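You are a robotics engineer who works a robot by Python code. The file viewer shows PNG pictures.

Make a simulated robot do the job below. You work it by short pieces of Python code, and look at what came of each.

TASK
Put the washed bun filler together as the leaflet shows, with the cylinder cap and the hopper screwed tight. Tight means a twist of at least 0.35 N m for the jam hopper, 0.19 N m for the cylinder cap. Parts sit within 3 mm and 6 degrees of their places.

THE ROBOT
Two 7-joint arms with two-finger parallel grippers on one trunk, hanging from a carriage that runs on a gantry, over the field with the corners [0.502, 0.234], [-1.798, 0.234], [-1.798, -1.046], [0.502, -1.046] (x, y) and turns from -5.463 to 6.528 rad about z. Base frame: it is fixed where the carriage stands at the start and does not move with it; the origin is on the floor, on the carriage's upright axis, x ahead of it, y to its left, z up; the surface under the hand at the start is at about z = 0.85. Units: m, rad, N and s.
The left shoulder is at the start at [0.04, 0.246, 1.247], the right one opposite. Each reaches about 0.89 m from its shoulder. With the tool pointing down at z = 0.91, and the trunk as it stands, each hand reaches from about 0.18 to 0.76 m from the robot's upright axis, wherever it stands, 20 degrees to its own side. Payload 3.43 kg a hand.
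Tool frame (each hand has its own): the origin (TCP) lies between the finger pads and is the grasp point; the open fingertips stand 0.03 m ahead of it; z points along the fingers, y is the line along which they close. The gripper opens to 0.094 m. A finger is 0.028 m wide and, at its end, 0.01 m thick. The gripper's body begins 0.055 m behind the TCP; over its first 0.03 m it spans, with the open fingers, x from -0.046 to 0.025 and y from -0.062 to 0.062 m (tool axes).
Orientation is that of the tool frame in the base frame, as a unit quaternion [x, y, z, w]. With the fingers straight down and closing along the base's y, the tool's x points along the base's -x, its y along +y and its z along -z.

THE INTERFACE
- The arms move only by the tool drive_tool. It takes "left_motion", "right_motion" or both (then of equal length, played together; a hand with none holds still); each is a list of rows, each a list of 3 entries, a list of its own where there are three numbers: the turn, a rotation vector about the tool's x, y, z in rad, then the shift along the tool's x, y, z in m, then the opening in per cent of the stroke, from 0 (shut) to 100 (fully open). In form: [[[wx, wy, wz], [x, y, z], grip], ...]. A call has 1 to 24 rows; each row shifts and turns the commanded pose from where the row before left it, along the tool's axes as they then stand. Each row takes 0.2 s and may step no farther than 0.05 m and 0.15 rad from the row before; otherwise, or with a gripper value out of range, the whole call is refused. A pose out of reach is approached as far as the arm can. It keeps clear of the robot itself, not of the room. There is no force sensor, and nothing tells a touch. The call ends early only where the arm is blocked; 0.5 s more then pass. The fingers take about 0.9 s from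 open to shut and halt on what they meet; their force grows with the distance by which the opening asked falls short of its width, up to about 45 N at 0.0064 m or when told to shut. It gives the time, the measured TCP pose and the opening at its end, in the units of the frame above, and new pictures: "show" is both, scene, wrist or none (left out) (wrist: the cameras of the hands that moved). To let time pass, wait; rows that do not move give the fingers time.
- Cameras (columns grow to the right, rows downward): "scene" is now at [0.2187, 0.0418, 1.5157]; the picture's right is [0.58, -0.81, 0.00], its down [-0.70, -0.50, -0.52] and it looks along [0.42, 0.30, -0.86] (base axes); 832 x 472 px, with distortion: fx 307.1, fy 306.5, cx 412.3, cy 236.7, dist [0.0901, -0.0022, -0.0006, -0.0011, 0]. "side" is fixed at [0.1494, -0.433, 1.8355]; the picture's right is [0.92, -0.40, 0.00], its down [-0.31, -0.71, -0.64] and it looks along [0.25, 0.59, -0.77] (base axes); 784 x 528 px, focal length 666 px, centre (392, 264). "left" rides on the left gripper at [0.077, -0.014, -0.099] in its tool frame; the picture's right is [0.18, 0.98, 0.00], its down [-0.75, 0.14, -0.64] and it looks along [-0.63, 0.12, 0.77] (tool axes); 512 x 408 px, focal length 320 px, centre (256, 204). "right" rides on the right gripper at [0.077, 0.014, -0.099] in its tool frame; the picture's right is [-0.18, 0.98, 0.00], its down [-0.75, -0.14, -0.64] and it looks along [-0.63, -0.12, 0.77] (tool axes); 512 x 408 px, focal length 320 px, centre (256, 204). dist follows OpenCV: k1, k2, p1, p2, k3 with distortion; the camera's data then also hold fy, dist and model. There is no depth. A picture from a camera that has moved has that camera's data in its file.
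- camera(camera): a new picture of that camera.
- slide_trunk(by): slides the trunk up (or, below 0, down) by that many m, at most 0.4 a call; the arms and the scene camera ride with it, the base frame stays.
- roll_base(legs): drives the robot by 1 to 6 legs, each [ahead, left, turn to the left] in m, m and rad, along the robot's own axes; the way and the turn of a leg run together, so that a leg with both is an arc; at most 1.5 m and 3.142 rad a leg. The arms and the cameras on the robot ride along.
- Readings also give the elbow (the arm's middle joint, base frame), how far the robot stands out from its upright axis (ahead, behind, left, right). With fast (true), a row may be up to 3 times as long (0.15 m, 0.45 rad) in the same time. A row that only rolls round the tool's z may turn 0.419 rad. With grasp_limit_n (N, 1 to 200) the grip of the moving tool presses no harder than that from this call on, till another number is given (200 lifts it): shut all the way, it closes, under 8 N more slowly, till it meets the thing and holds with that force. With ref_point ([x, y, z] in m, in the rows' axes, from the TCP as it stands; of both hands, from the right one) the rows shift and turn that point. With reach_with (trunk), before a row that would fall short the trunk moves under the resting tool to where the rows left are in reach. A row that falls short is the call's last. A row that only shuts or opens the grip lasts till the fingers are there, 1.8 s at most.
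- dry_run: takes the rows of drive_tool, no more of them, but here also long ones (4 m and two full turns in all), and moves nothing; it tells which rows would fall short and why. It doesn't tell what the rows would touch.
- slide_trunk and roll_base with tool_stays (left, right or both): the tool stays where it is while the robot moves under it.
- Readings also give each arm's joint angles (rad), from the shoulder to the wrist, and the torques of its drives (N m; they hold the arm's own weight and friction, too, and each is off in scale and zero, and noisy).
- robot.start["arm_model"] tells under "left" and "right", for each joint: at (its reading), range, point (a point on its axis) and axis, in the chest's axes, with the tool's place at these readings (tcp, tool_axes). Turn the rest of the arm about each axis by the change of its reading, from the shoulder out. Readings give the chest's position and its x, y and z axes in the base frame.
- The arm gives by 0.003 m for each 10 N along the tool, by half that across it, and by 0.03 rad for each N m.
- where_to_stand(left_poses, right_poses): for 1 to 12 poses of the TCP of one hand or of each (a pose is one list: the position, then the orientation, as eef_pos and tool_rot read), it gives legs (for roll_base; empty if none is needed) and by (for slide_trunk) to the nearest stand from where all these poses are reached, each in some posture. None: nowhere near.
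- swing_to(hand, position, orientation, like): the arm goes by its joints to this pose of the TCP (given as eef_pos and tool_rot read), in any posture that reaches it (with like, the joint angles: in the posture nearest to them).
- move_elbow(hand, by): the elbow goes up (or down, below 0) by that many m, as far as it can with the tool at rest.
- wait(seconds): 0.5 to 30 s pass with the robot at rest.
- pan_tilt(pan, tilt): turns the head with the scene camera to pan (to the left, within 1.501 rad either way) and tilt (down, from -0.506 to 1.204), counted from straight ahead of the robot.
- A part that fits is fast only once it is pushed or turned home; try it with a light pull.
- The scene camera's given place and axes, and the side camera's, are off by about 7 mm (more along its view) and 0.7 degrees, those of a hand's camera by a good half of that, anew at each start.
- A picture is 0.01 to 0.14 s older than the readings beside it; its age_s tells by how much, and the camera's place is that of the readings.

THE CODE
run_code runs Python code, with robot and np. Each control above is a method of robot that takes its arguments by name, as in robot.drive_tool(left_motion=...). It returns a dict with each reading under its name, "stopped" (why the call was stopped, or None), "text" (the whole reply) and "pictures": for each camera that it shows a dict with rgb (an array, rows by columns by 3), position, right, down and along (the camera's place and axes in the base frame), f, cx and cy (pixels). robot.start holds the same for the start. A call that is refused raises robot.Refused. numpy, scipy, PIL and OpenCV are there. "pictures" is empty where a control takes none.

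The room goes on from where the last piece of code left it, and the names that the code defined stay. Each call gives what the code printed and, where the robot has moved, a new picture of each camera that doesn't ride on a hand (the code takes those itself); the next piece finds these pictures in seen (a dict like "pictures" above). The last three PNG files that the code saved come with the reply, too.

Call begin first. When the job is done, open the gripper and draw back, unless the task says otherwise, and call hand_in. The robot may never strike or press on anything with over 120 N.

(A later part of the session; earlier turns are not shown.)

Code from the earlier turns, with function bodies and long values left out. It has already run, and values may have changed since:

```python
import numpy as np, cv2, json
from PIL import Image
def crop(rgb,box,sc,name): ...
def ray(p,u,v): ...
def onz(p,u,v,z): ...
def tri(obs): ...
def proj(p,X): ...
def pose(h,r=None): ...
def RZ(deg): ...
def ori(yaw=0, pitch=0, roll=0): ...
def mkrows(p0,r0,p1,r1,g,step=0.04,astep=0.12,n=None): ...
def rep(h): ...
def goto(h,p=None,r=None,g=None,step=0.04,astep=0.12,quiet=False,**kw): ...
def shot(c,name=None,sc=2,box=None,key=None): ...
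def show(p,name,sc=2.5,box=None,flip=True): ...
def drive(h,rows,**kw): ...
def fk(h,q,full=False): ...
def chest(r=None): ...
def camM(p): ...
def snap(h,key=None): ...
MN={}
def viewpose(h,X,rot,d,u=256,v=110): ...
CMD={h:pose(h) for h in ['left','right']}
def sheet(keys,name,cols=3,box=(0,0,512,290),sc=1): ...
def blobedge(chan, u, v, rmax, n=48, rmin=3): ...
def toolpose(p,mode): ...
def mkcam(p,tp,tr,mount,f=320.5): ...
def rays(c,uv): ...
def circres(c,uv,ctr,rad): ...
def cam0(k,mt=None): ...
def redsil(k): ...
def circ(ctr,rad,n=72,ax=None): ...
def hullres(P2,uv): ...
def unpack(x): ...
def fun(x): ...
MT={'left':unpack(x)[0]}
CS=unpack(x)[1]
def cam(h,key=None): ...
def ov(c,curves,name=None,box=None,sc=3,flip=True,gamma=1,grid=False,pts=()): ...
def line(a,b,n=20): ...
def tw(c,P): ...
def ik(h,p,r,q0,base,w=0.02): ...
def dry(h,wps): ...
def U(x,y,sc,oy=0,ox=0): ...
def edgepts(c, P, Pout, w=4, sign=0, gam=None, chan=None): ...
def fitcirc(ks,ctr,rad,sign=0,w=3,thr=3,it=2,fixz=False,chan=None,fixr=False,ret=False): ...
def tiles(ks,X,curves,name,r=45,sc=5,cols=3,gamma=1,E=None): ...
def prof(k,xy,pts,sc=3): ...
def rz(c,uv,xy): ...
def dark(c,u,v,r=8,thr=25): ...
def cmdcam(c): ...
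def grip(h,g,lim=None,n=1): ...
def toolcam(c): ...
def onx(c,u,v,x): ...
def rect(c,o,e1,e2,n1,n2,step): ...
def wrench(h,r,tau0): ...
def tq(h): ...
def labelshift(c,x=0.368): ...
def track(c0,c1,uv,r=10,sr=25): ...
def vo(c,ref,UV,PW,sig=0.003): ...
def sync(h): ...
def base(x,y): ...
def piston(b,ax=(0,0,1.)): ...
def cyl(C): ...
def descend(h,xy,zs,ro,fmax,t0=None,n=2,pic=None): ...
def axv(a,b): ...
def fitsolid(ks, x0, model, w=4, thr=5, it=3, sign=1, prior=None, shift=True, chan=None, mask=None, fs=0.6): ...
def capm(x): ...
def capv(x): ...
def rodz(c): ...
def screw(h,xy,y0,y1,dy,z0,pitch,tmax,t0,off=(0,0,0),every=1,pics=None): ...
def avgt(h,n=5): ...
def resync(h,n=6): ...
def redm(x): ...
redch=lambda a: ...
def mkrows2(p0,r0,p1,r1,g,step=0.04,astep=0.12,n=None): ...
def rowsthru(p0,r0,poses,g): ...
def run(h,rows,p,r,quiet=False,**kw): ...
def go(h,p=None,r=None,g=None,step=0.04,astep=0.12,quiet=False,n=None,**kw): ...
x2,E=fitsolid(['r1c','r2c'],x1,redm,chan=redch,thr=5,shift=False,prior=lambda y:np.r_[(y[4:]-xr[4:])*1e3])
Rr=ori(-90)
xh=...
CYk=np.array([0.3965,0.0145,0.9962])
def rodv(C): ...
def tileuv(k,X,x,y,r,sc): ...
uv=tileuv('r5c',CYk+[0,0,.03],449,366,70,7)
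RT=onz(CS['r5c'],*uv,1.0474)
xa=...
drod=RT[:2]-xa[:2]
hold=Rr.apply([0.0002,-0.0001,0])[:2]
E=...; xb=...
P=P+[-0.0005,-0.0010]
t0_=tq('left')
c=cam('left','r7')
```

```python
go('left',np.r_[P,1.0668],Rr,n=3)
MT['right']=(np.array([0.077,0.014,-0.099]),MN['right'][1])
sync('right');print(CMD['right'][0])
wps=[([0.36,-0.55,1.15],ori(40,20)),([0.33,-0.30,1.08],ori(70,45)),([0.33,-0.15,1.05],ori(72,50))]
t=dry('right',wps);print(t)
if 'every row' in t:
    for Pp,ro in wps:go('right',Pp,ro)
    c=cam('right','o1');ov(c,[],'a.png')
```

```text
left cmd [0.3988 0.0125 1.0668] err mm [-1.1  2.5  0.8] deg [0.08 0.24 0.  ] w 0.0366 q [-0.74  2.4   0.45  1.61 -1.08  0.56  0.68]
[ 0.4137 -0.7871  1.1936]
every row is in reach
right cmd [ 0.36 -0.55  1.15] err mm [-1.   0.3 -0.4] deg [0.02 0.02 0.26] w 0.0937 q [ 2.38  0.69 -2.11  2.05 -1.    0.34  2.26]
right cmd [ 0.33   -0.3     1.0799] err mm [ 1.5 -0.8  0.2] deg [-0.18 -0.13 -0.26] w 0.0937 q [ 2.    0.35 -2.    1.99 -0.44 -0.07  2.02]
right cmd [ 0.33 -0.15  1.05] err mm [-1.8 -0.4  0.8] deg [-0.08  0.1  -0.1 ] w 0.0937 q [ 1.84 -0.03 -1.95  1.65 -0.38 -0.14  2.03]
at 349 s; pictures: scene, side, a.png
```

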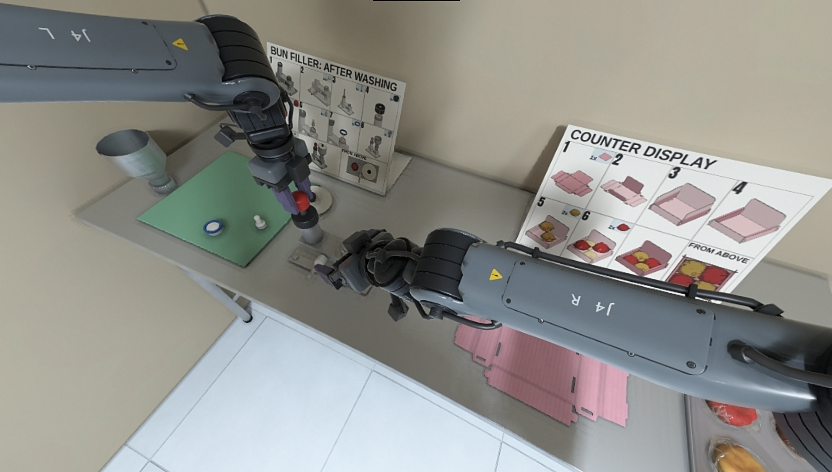

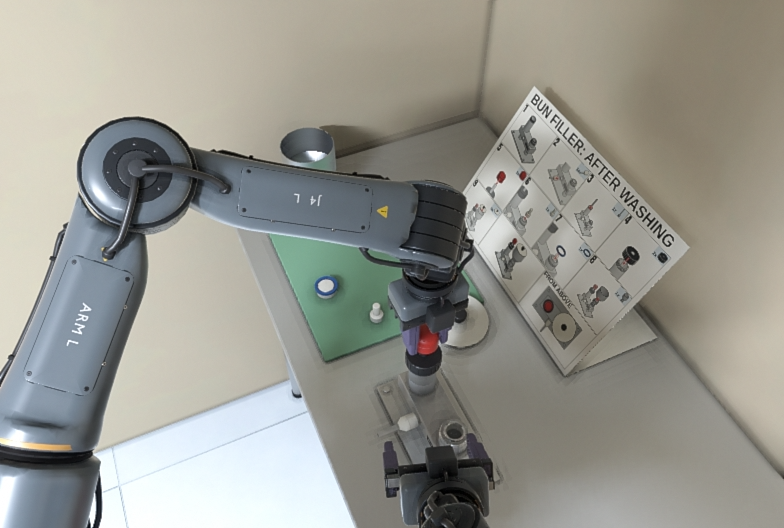

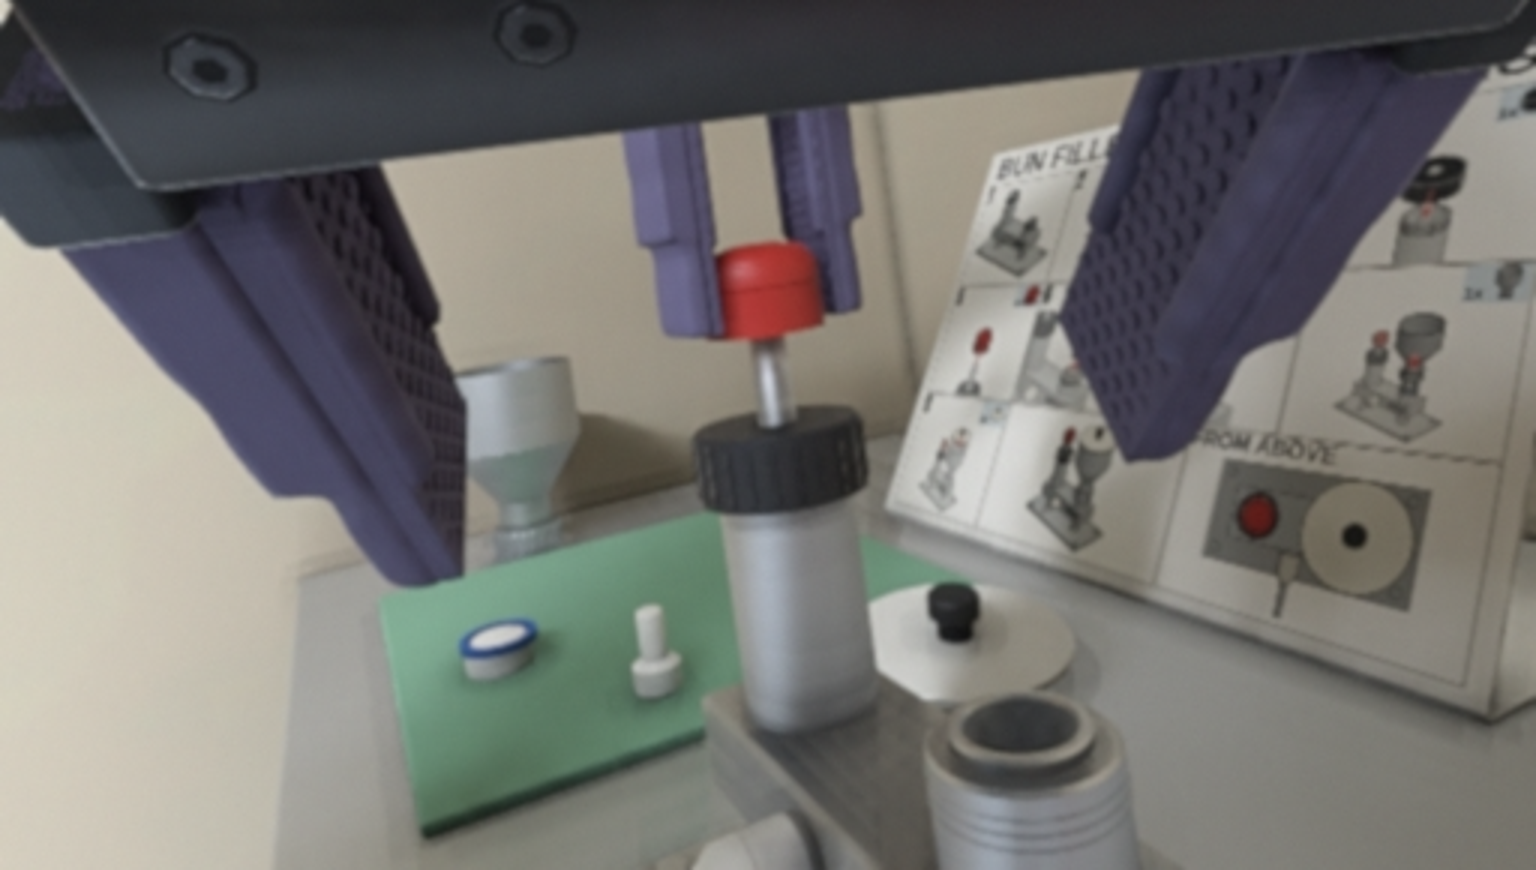

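```python
t1=tq('left')
descend('left',P,[1.072,1.078,1.085],Rr,99,t0_)
c=cam('right','o2')
tiles(['o1','o2'],np.array([0.3965,0.0145,1.035]),[],'a.png',r=50,sc=7,cols=2)
```

```text
z 1.0720 err [-1.   2.   0.2] rot [0.08 0.24 0.  ] F [ 0.4 -2.1  3.1] M [-0.01 -0.19 -0.01] t7 -0.01 w 0.0366 
z 1.0780 err [-0.8  1.7  0.4] rot [ 0.08  0.24 -0.16] F [ 1.3 -1.6  2.5] M [-0.18  0.06 -0.04] t7 -0.04 w 0.0366 
z 1.0850 err [-0.2  1.6 -0.6] rot [ 0.    0.32 -0.16] F [ 3.7 -0.3  3.2] M [-0.23  0.38 -0.13] t7 -0.13 w 0.0366
at 351 s; pictures: scene, side, a.png
```

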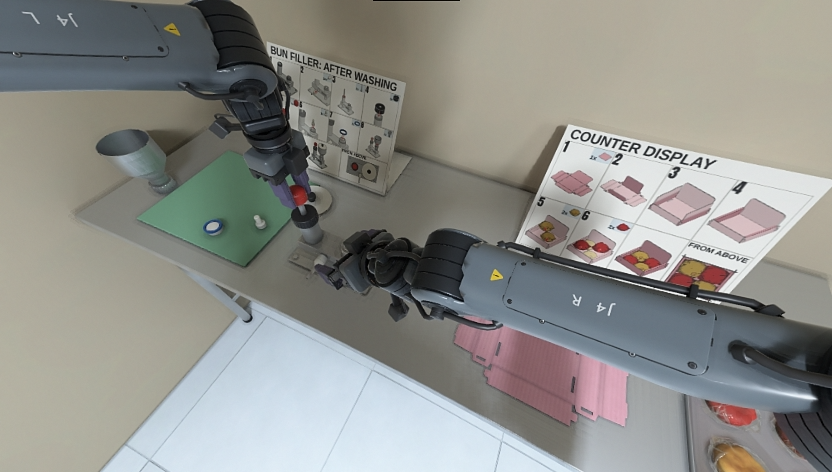

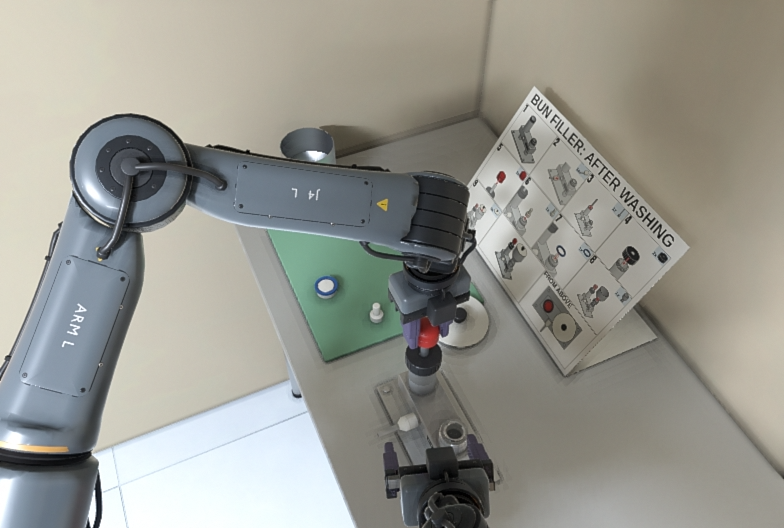

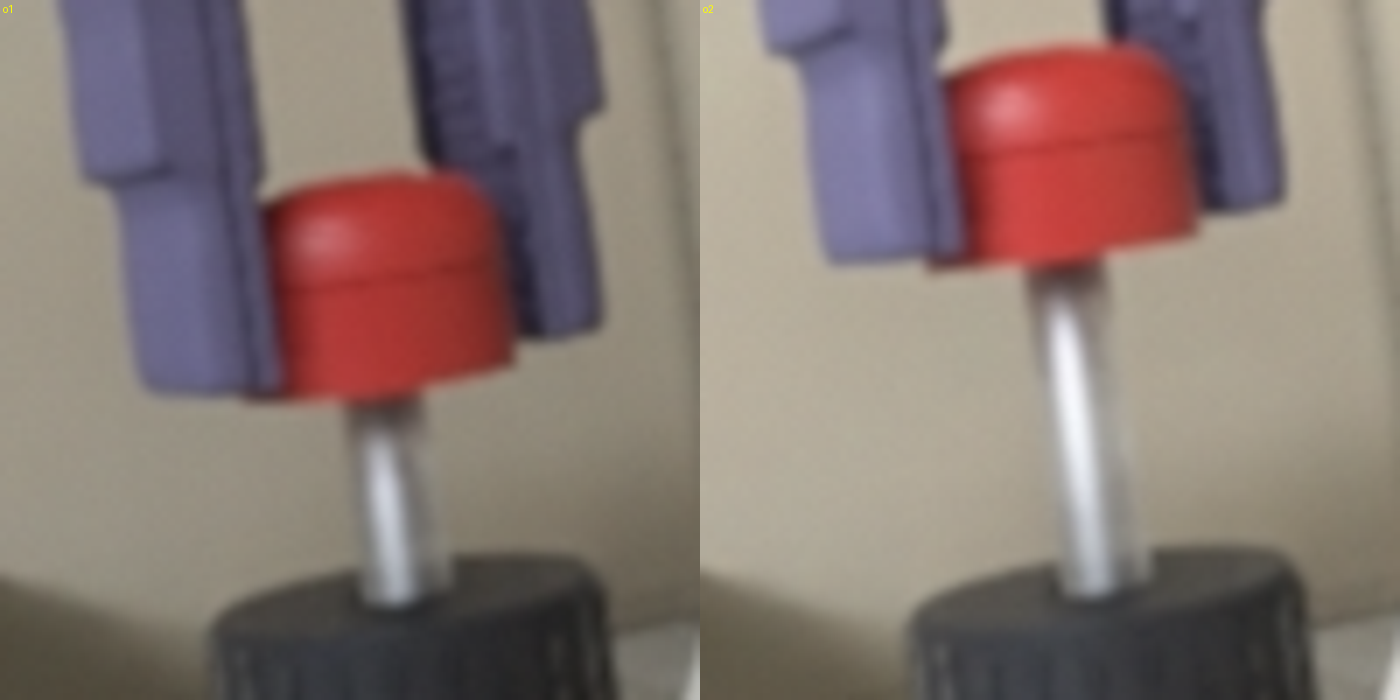

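```python
descend('left',P,[1.076,1.069,1.065,1.062],Rr,99,t0_)
go('left',np.r_[P,1.0668],Rr,n=2)
grip('left',62,n=2)
go('left',np.r_[P,1.125],Rr,step=0.02)
c=cam('right','o3')
tiles(['o1','o3'],np.array([0.3965,0.0145,1.035]),[],'a.png',r=50,sc=7,cols=2)
go('right',[0.33,-0.30,1.08],ori(70,45))
VL=np.array([0.3977,0.1937,0.857])
wps=[([0.39,0.12,1.125],Rr),([VL[0],0.21,1.02],Rr),([VL[0],VL[1],0.96],Rr)]
t=dry('left',wps+[([VL[0],VL[1],0.90],Rr)]);print(t)
```

```text
z 1.0760 err [-0.9  2.4 -0.9] rot [ 0.08  0.08 -0.16] F [ 2.7 -0.1  1.2] M [-0.25  0.16 -0.03] t7 -0.03 w 0.0366 
z 1.0690 err [-0.7  1.7  0. ] rot [ 0.    0.49 -0.08] F [ 2.9 -0.9  1.3] M [-0.22  0.19 -0.1 ] t7 -0.10 w 0.0366 
z 1.0650 err [-1.6  2.1  3.9] rot [ 0.    0.49 -0.08] F [ 3.3 -1.8 -5.3] M [-0.19 -0.16 -0.03] t7 -0.03 w 0.0366 
z 1.0620 err [-1.6  2.2  6.5] rot [-0.08  0.4  -0.08] F [  7.2  -1.9 -13.5] M [ 0.02  0.27 -0.09] t7 -0.09 w 0.0366 
left cmd [0.3988 0.0125 1.0668] err mm [-2.   2.2  1.5] deg [ 0.    0.32 -0.08] w 0.0366 q [-0.74  2.4   0.47  1.6  -1.09  0.56  0.67]
grip left 0.0585 tq [19.1, 8.2, 6.8, -4.53, 0.03, -0.03, -0.1]
left cmd [0.3988 0.0125 1.125 ] err mm [-0.5  1.6  1.6] deg [-0.16  0.   -0.16] w 0.0585 q [-0.65  2.44  0.46  1.56 -1.17  0.66  0.61]
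right cmd [ 0.33 -0.3   1.08] err mm [ 0.5 -1.  -0.6] deg [ 0.27 -0.05 -0.02] w 0.0937 q [ 1.99  0.36 -2.    1.99 -0.44 -0.08  2.01]
every row is in reach
at 359 s; pictures: scene, side, a.png
```

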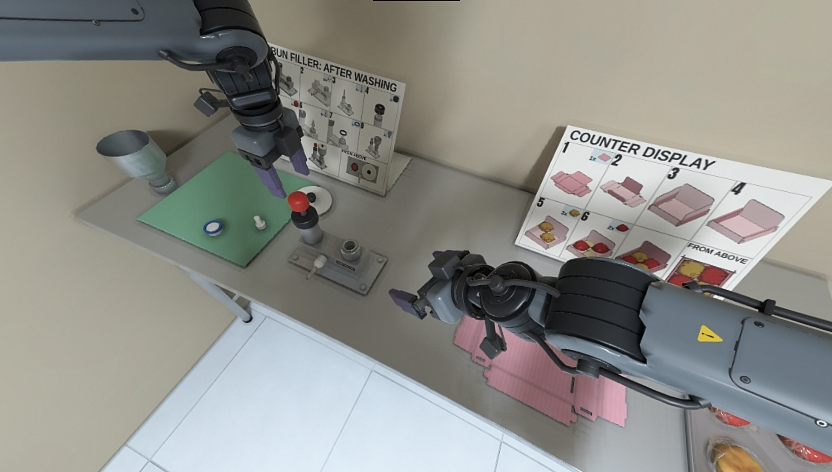

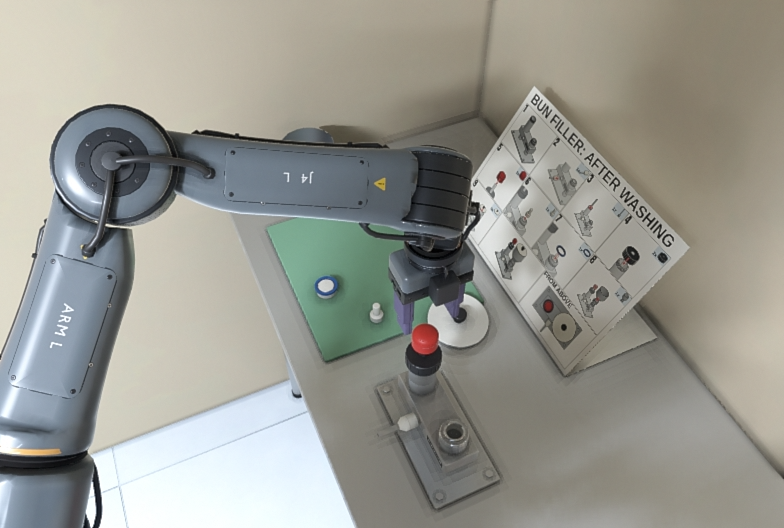

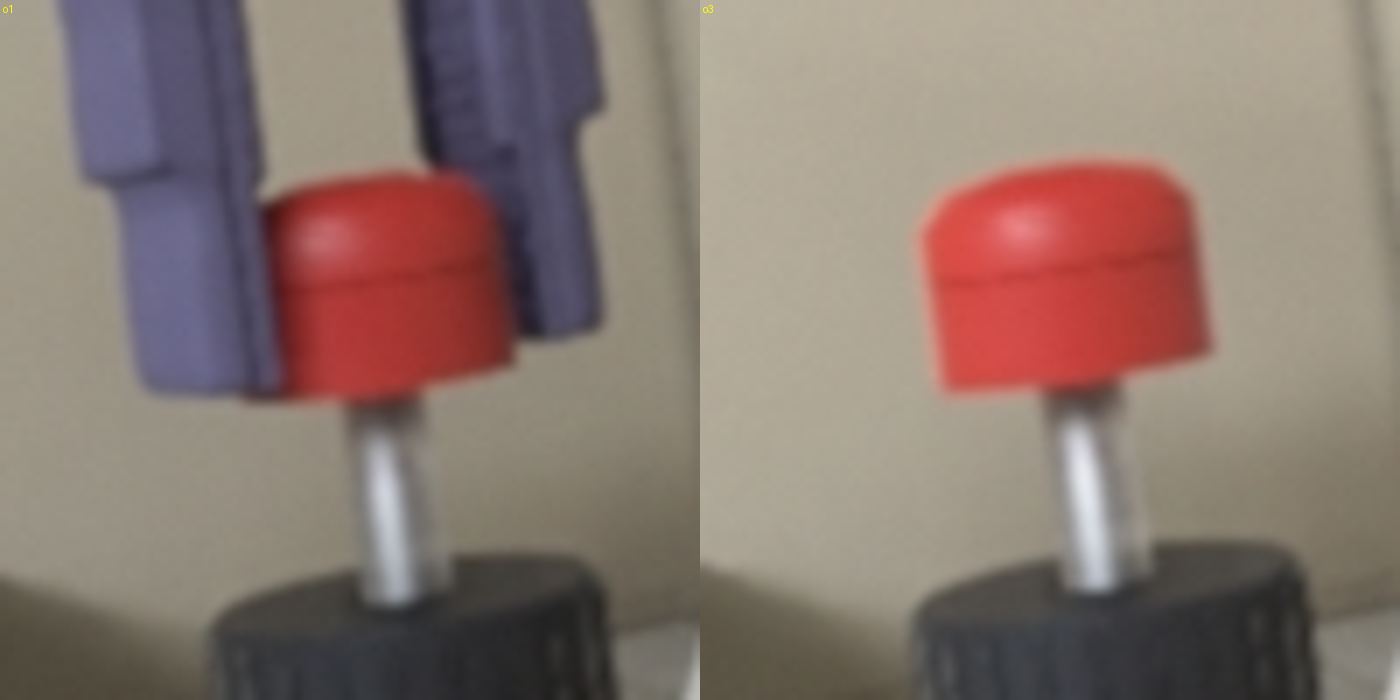

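```python
for Pp,ro in wps:go('left',Pp,ro,g=60)
c=cam('left','v1');CS['v1c']=cmdcam(c)
go('left',[VL[0],VL[1],0.96],ori(0))
c=cam('left','v2');CS['v2c']=cmdcam(c)
def valvev(b): return [circ(b,.0113,24),circ(b+[0,0,.013],.0113,24),circ(b+[0,0,.038],.006,14)]
tiles(['v1c','v2c'],VL+[0,0,.02],valvev(VL),'a.png',r=45,sc=8,cols=2)
```

```text
left cmd [0.39  0.12  1.125] err mm [0.1 3.  1.5] deg [-0.32  0.32 -0.32] w 0.0559 q [-0.63  2.4   0.26  1.36 -1.17  0.74  0.33]
left cmd [0.3977 0.21   1.02  ] err mm [-1.3  3.3 -0.6] deg [-0.24  0.24 -0.32] w 0.0559 q [-0.92  2.33  0.21  1.1  -0.95  0.75  0.24]
left cmd [0.3977 0.1937 0.96  ] err mm [ 0.2  1.9 -1.8] deg [-0.16  0.   -0.24] w 0.0559 q [-1.04  2.3   0.28  1.15 -0.86  0.65  0.32]
left cmd [0.3977 0.1937 0.96  ] err mm [0.5 1.  1.5] deg [ 0.23 -0.11 -0.11] w 0.0559 q [-1.08  2.24  0.45  1.11 -1.02  0.57  1.79]
at 365 s; pictures: scene, side, a.png
```

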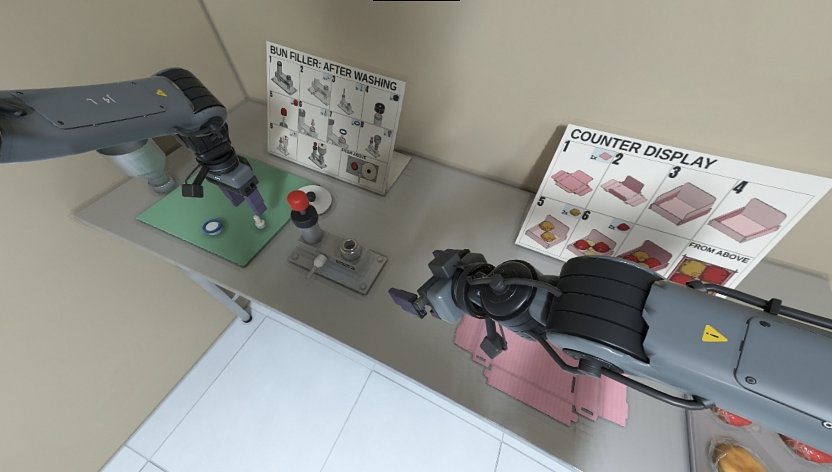

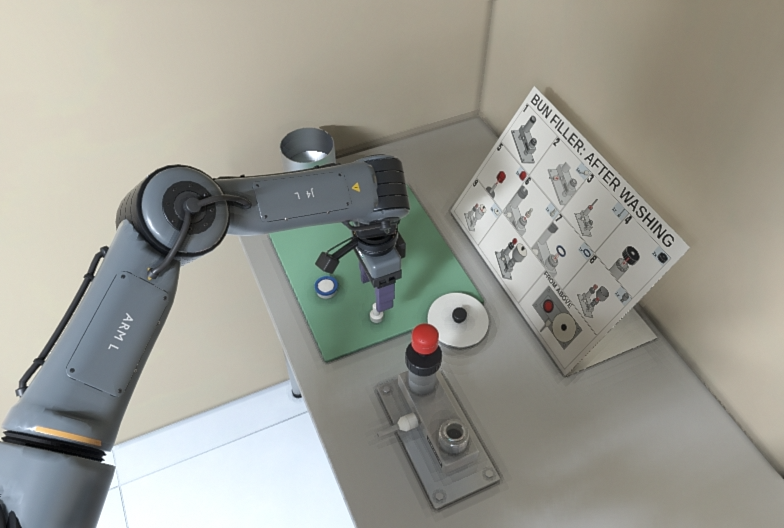

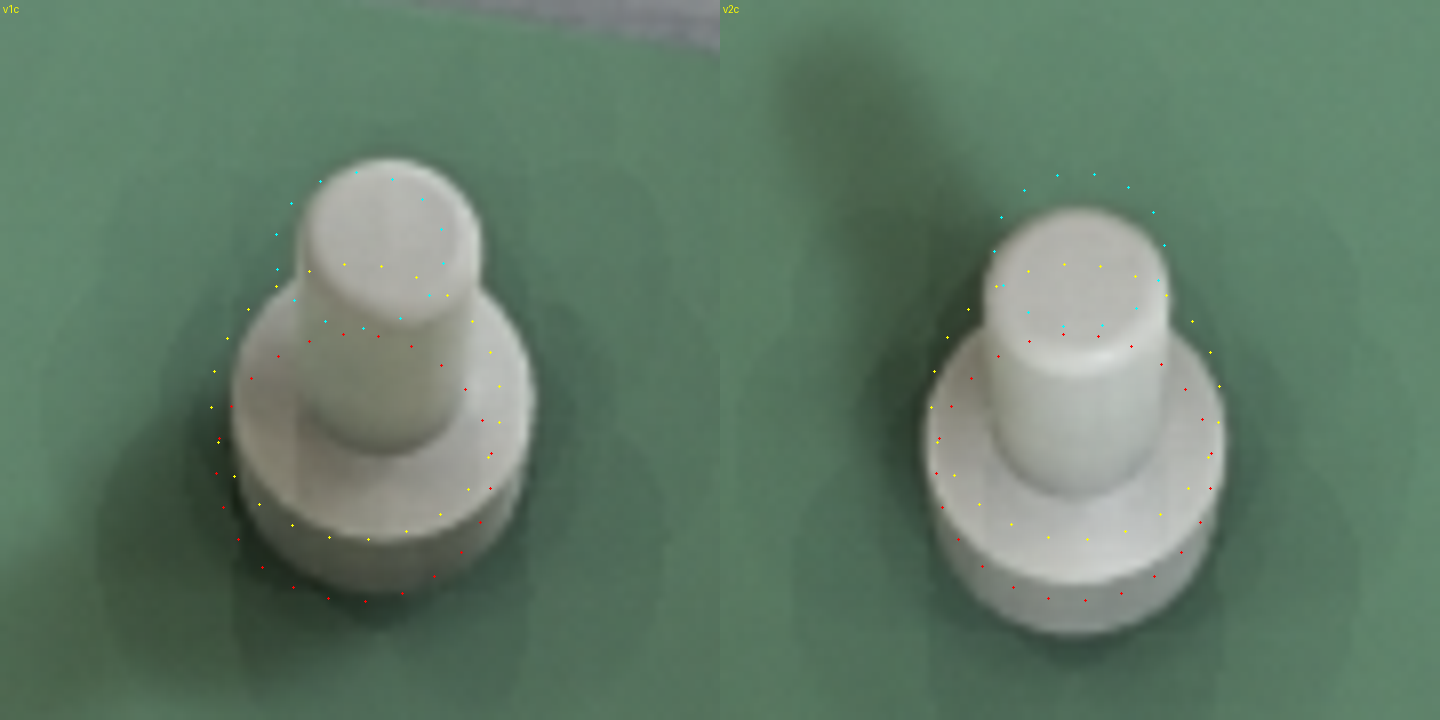

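```python
VL=np.array([0.3954,0.1937,0.857])
go('left',[VL[0],VL[1],0.935],ori(0),g=30)
go('left',[VL[0],VL[1],0.911],ori(0),step=0.012)
cam('left','v3')
grip('left',0,5);grip('left',0,25,2)
go('left',[VL[0],VL[1],0.95],ori(0),step=0.013)
cam('left','v4')
for k in ['v3','v4']:CS[k+'t']=mkcam(CS[k],np.array([0,0,1.0]),ori(),MT['left'])
def valm(x): return np.vstack([circ(x[:3],x[3],50),circ(x[:3]+[0,0,x[4]],x[3],50)])
wch=lambda a:-a[...,0]
xv,E=fitsolid(['v4t'],[0,0,1-.055,0.0117,0.013],valm,chan=wch,thr=5,shift=False,prior=lambda y:np.r_[(y[2]-(1-.055))*1e4,(y[4]-.013)*1e3],mask=lambda k,e:e[:,1]<128)
tiles(['v3t','v4t'],xv[:3]+[0,0,.015],valvev(xv[:3]),'a.png',r=50,sc=7,cols=2,E={'v3t':[],'v4t':E['v4t']})
```

```text
left cmd [0.3954 0.1937 0.935 ] err mm [-0.8  0.1 -0.1] deg [-0.11 -0.11 -0.11] w 0.0289 q [-1.11  2.25  0.39  1.14 -0.9   0.58  1.86]
left cmd [0.3954 0.1937 0.911 ] err mm [-1.4  1.7  0.4] deg [-0.11 -0.11  0.  ] w 0.0289 q [-1.15  2.28  0.32  1.13 -0.78  0.6   1.93]
grip left 0.0121 tq [19.13, 8.12, 4.29, -6.06, 0.08, 0.04, -0.07]
grip left 0.0116 tq [19.17, 7.48, 4.55, -5.95, 0.03, -0.03, -0.03]
left cmd [0.3954 0.1937 0.95  ] err mm [-0.2  0.4  0. ] deg [-0.11 -0.11  0.  ] w 0.0116 q [-1.04  2.28  0.29  1.17 -0.85  0.62  1.9 ]
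solid [0.0031 0.0001 0.945  0.0116 0.013 ] shifts [-0.  0.] med res 0.03
at 372 s; pictures: scene, side, a.png
```

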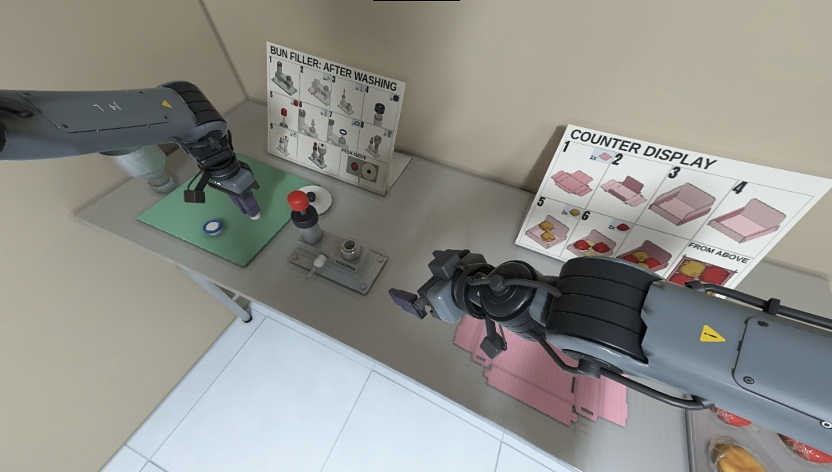

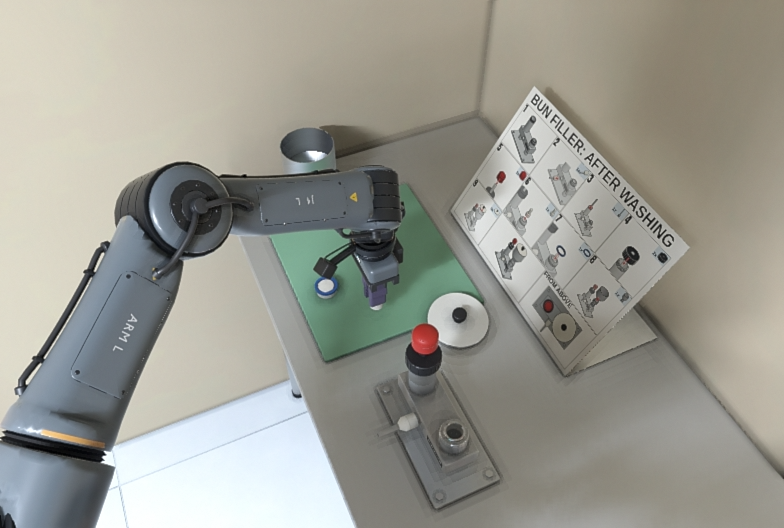

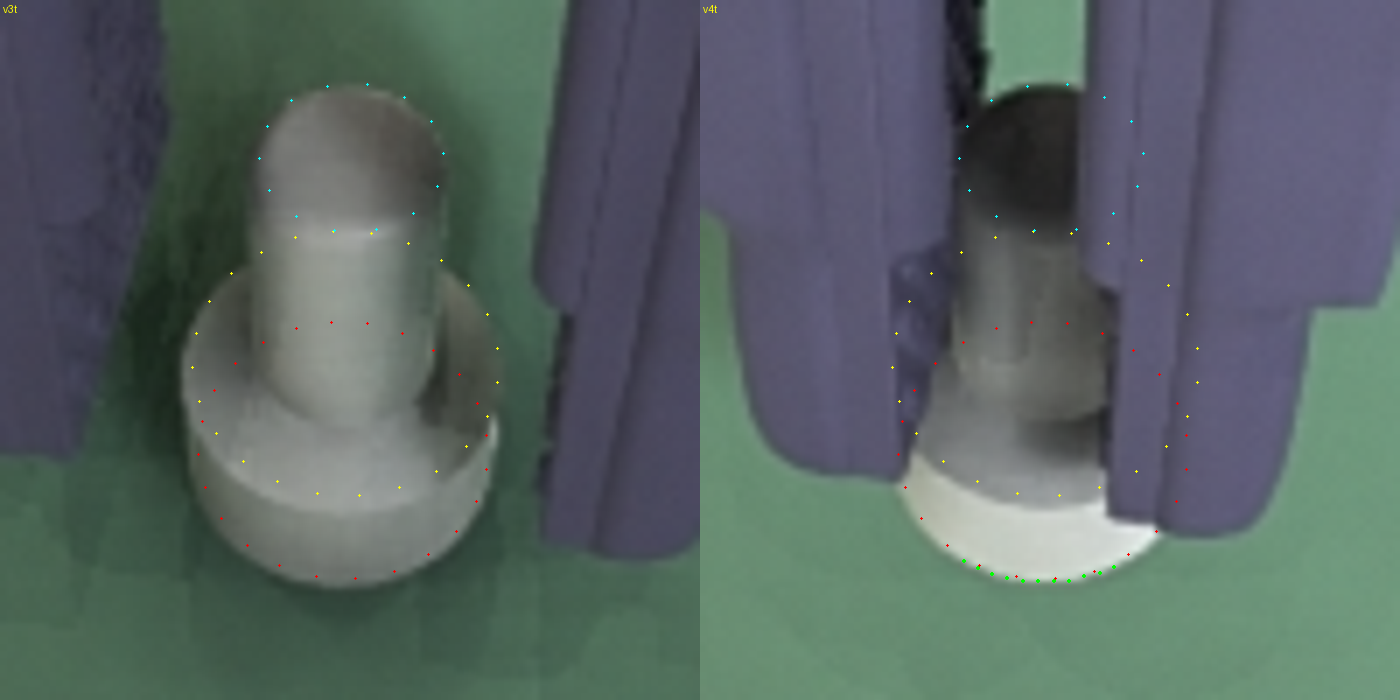

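```python
go('left',[0.39,0.20,1.05],ori(0))
go('left',[0.37,0.13,1.15],ori(0))
base(-0.10,-0.49)
ILc=np.array([0.3965,-0.0911,0.9497])
wps=[([0.40,-0.10,1.15],ori(0)),([ILc[0]+0.02,-0.10,1.06],ori(0)),([ILc[0]+0.02,ILc[1],1.025],ori(0))]
t=dry('left',wps+[([ILc[0],ILc[1],0.98],ori(0))]);print(t)
if 'every row' in t:
    for Pp,ro in wps:go('left',Pp,ro)
    c=cam('left','v5');CS['v5c']=cmdcam(c)
    x=fitcirc(['v5c'],ILc,0.0122,sign=1,w=5,fixz=True,it=3)
    def inl(C): return [circ(C,.0122,30),circ(C,.0155,30),circ(C-[0,0,.004],.022,40)]
    tiles(['v5c'],ILc+[0,0,.005],inl(x[:3]),'a.png',r=60,sc=7,cols=1);ILk=x[:3].copy()
    wr=[([0.37,-0.30,1.02],ori(85,50)),([0.375,-0.25,0.975],ori(85,50))]
    t=dry('right',wr);print(t)
    if 'every row' in t:
        for Pp,ro in wr:go('right',Pp,ro)
        c=cam('right','o4');ov(c,[],'b.png')
```

```text
left cmd [0.39 0.2  1.05] err mm [-4.1  2.6  1. ] deg [-0.11  0.    0.  ] w 0.0116 q [-0.8   2.31  0.2   1.19 -1.03  0.73  1.79]
left cmd [0.37 0.13 1.15] err mm [-0.6  2.   0.1] deg [-0.11 -0.11  0.  ] w 0.0116 q [-0.53  2.38  0.23  1.4  -1.23  0.74  1.86]
base [-0.1006, -0.4896, 1.2467] [1.0, -0.0083, 0.0] left [0.3912 0.0433 1.1494] elbow [0.0923, -0.0162, 1.445]
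every row is in reach
left cmd [ 0.4  -0.1   1.15] err mm [0.5 1.7 1. ] deg [-0.11 -0.11  0.  ] w 0.0116 q [-0.56  2.44  0.48  1.66 -1.21  0.68  2.25]
left cmd [ 0.4165 -0.1     1.06  ] err mm [1.3 0.4 1.4] deg [-0.11 -0.11  0.  ] w 0.0116 q [-0.75  2.41  0.49  1.66 -1.06  0.54  2.32]
left cmd [ 0.4165 -0.0911  1.025 ] err mm [1.6 1.2 1.7] deg [-0.11 -0.11  0.  ] w 0.0116 q [-0.82  2.4   0.48  1.64 -1.01  0.49  2.32]
circle [ 0.3929 -0.0919  0.9497  0.0121] rms 1.4 50
every row is in reach
right cmd [ 0.37 -0.3   1.02] err mm [ 0.4 -0.6  0.9] deg [-0.1  -0.09  0.21] w 0.0937 q [ 1.8   0.13 -2.05  1.64 -0.23  0.12  1.73]
right cmd [ 0.375  -0.2501  0.975 ] err mm [ 0.9 -1.   0.3] deg [-0.1  -0.02  0.07] w 0.0937 q [ 1.68 -0.03 -2.07  1.44 -0.21  0.11  1.7 ]
at 380 s; pictures: scene, side, a.png, b.png
```

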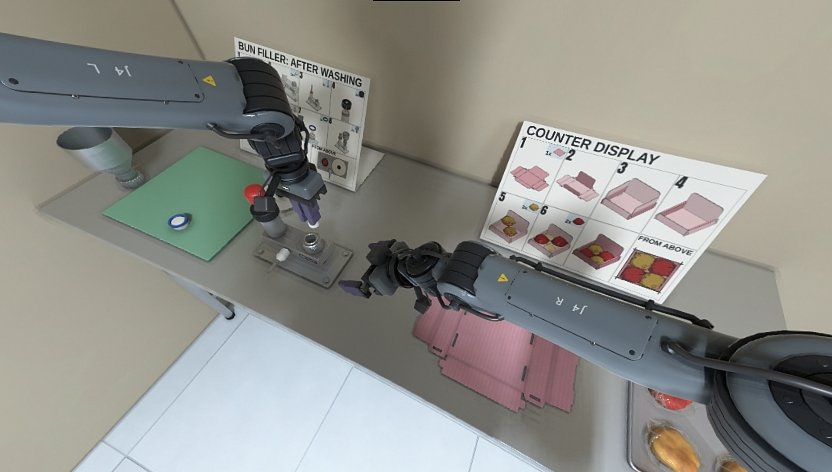

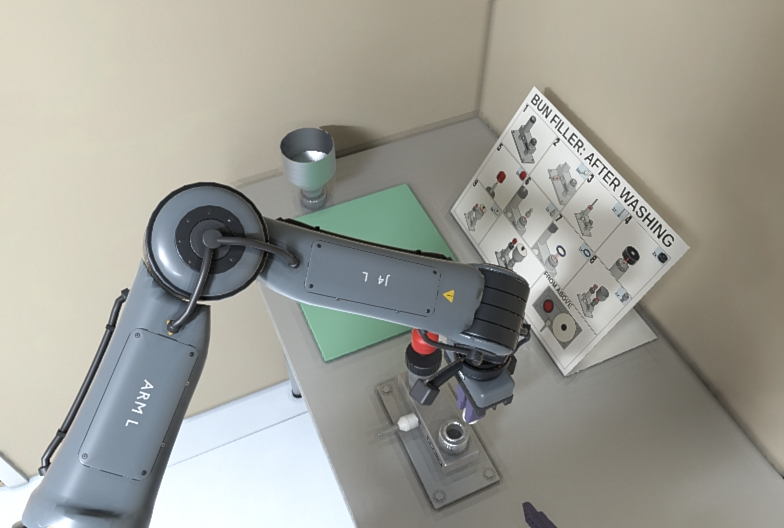

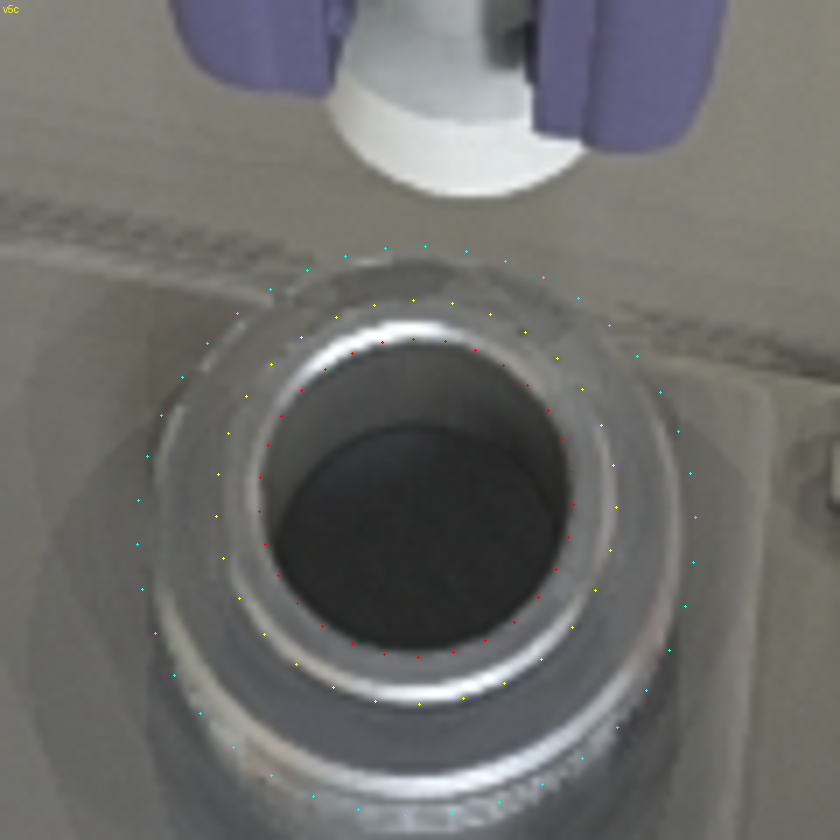

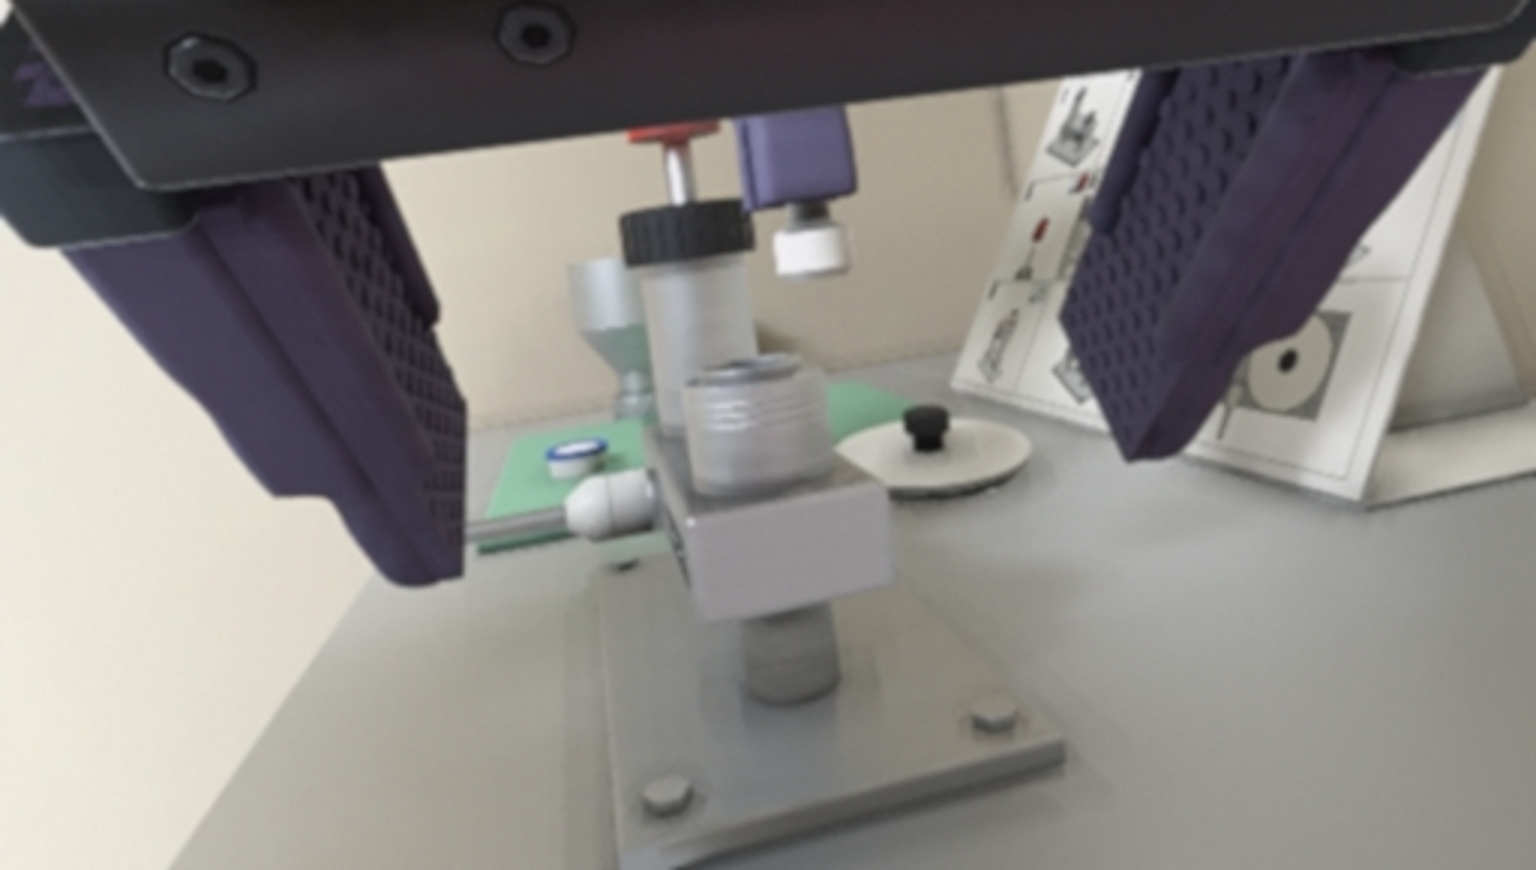

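```python
P=np.array([0.3926,-0.0919])
go('left',np.r_[P,1.02],ori(0));go('left',np.r_[P,1.006],ori(0),step=0.007)
c=cam('left','v6');CS['v6c']=cmdcam(c);c=cam('right','o5')
tiles(['v6c'],ILc+[0,0,.005],inl(ILk),'a.png',r=60,sc=7,cols=1)
def upright(c,X,w,h,step,name=None):
    # picture resampled on an upright plane through X that faces the camera
    d=np.array(X)-c['position'];d[2]=0;d/=np.linalg.norm(d);e1=np.array([d[1],-d[0],0]);n1,n2=int(w/step),int(h/step)
    a,b=np.meshgrid((np.arange(n1)-n1/2)*step,(np.arange(n2)-n2/2)*step);Pn=np.array(X)+a[...,None]*e1-b[...,None]*np.array([0,0,1.])
    uv=proj(c,Pn.reshape(-1,3)).reshape(n2,n1,2)-.5
    im=cv2.remap(c['rgb'],uv[...,0].astype(np.float32),uv[...,1].astype(np.float32),cv2.INTER_CUBIC)
    if name:Image.fromarray(im).save(name)
    return im
im=upright(CS['o5'],ILc+[0,0,.005],.08,.09,.0001,'b.png')
```

```text
left cmd [ 0.3926 -0.0919  1.02  ] err mm [1.  0.5 1.6] deg [-0.11 -0.23  0.  ] w 0.0116 q [-0.78  2.34  0.47  1.75 -1.02  0.43  2.35]
left cmd [ 0.3926 -0.0919  1.006 ] err mm [-0.7  0.1  1.1] deg [-0.11 -0.11  0.  ] w 0.0116 q [-0.8   2.33  0.46  1.75 -1.    0.4   2.35]
at 382 s; pictures: scene, side, a.png, b.png
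```

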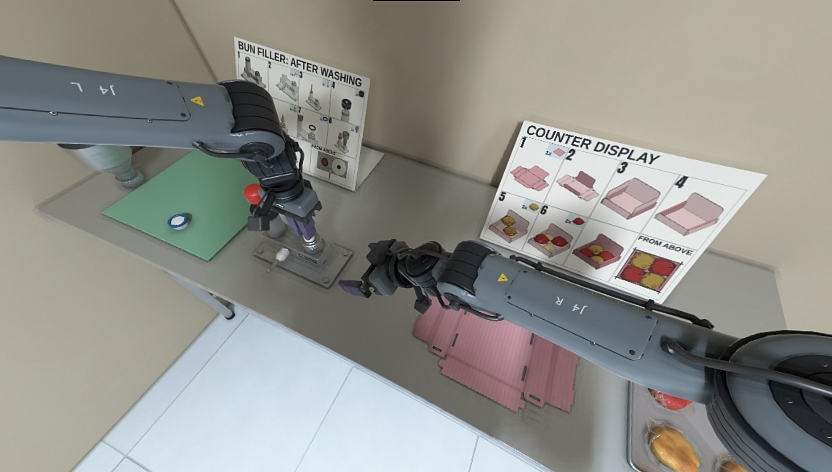

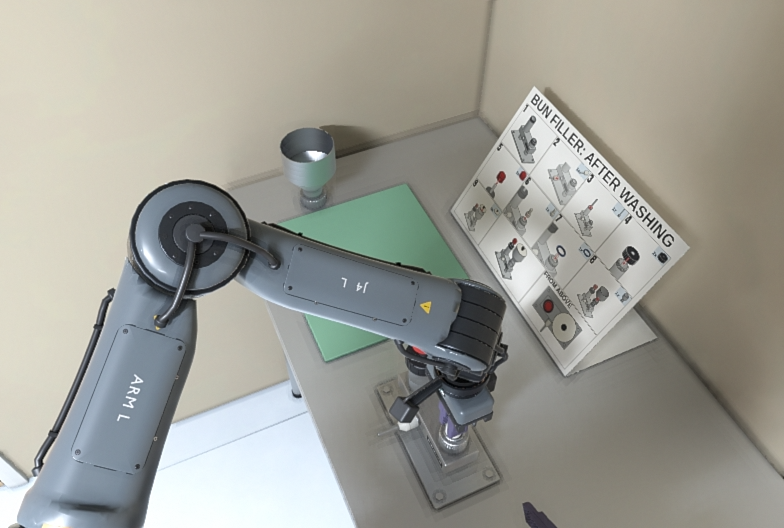

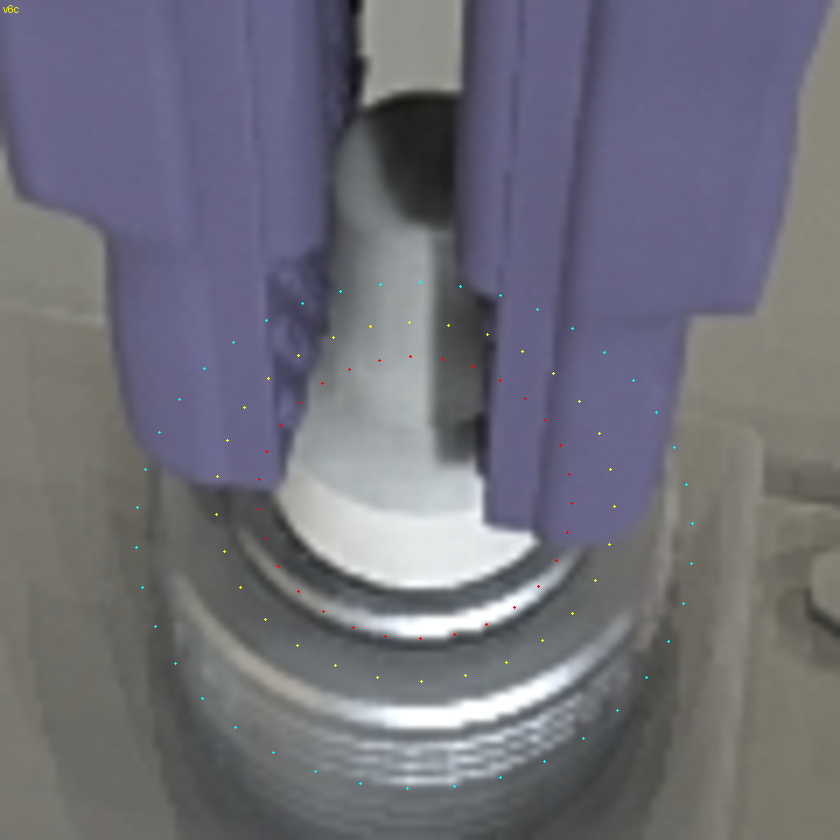

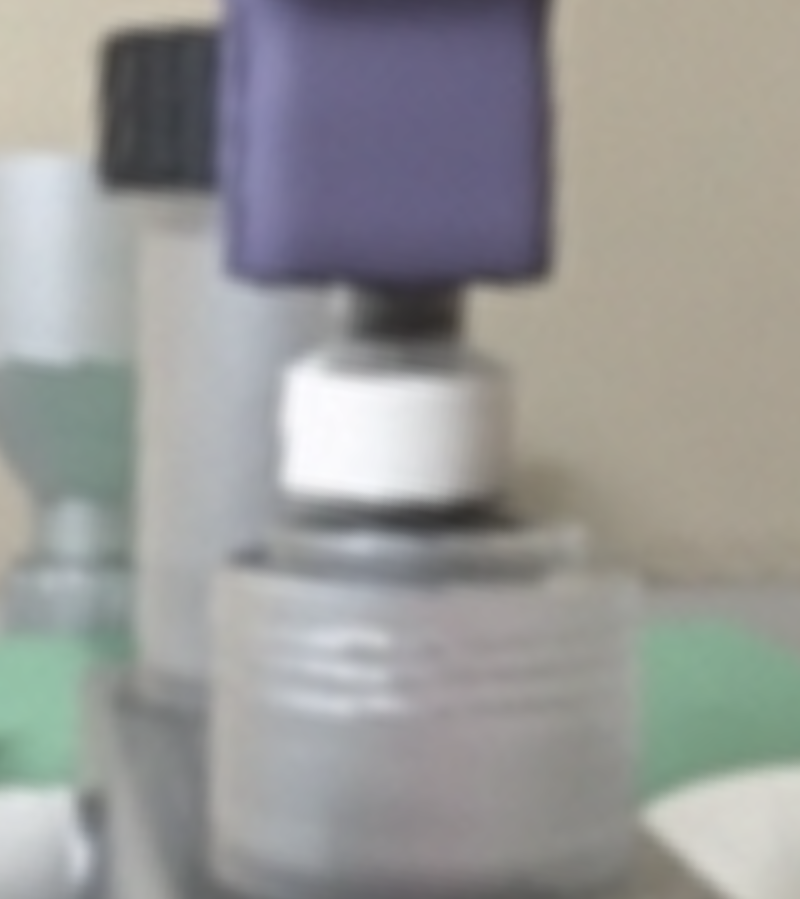

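```python
P=P+[0.0028,0]
go('left',np.r_[P,1.006],ori(0),n=2)
c=cam('left','v6');CS['v6c']=cmdcam(c);c=cam('right','o5')
tiles(['v6c'],ILc+[0,0,.005],[circ(tw(CS['v6c'],[0,0,.056]),.021,40)],'a.png',r=60,sc=7,cols=1)
im=upright(CS['o5'],ILc+[0,0,.005],.08,.09,.0001,'b.png')
```

```text
left cmd [ 0.3954 -0.0919  1.006 ] err mm [-0.9  0.1  0.6] deg [-0.11 -0.11  0.  ] w 0.0116 q [-0.81  2.34  0.47  1.74 -0.99  0.41  2.35]
at 383 s; pictures: scene, side, a.png, b.png
```

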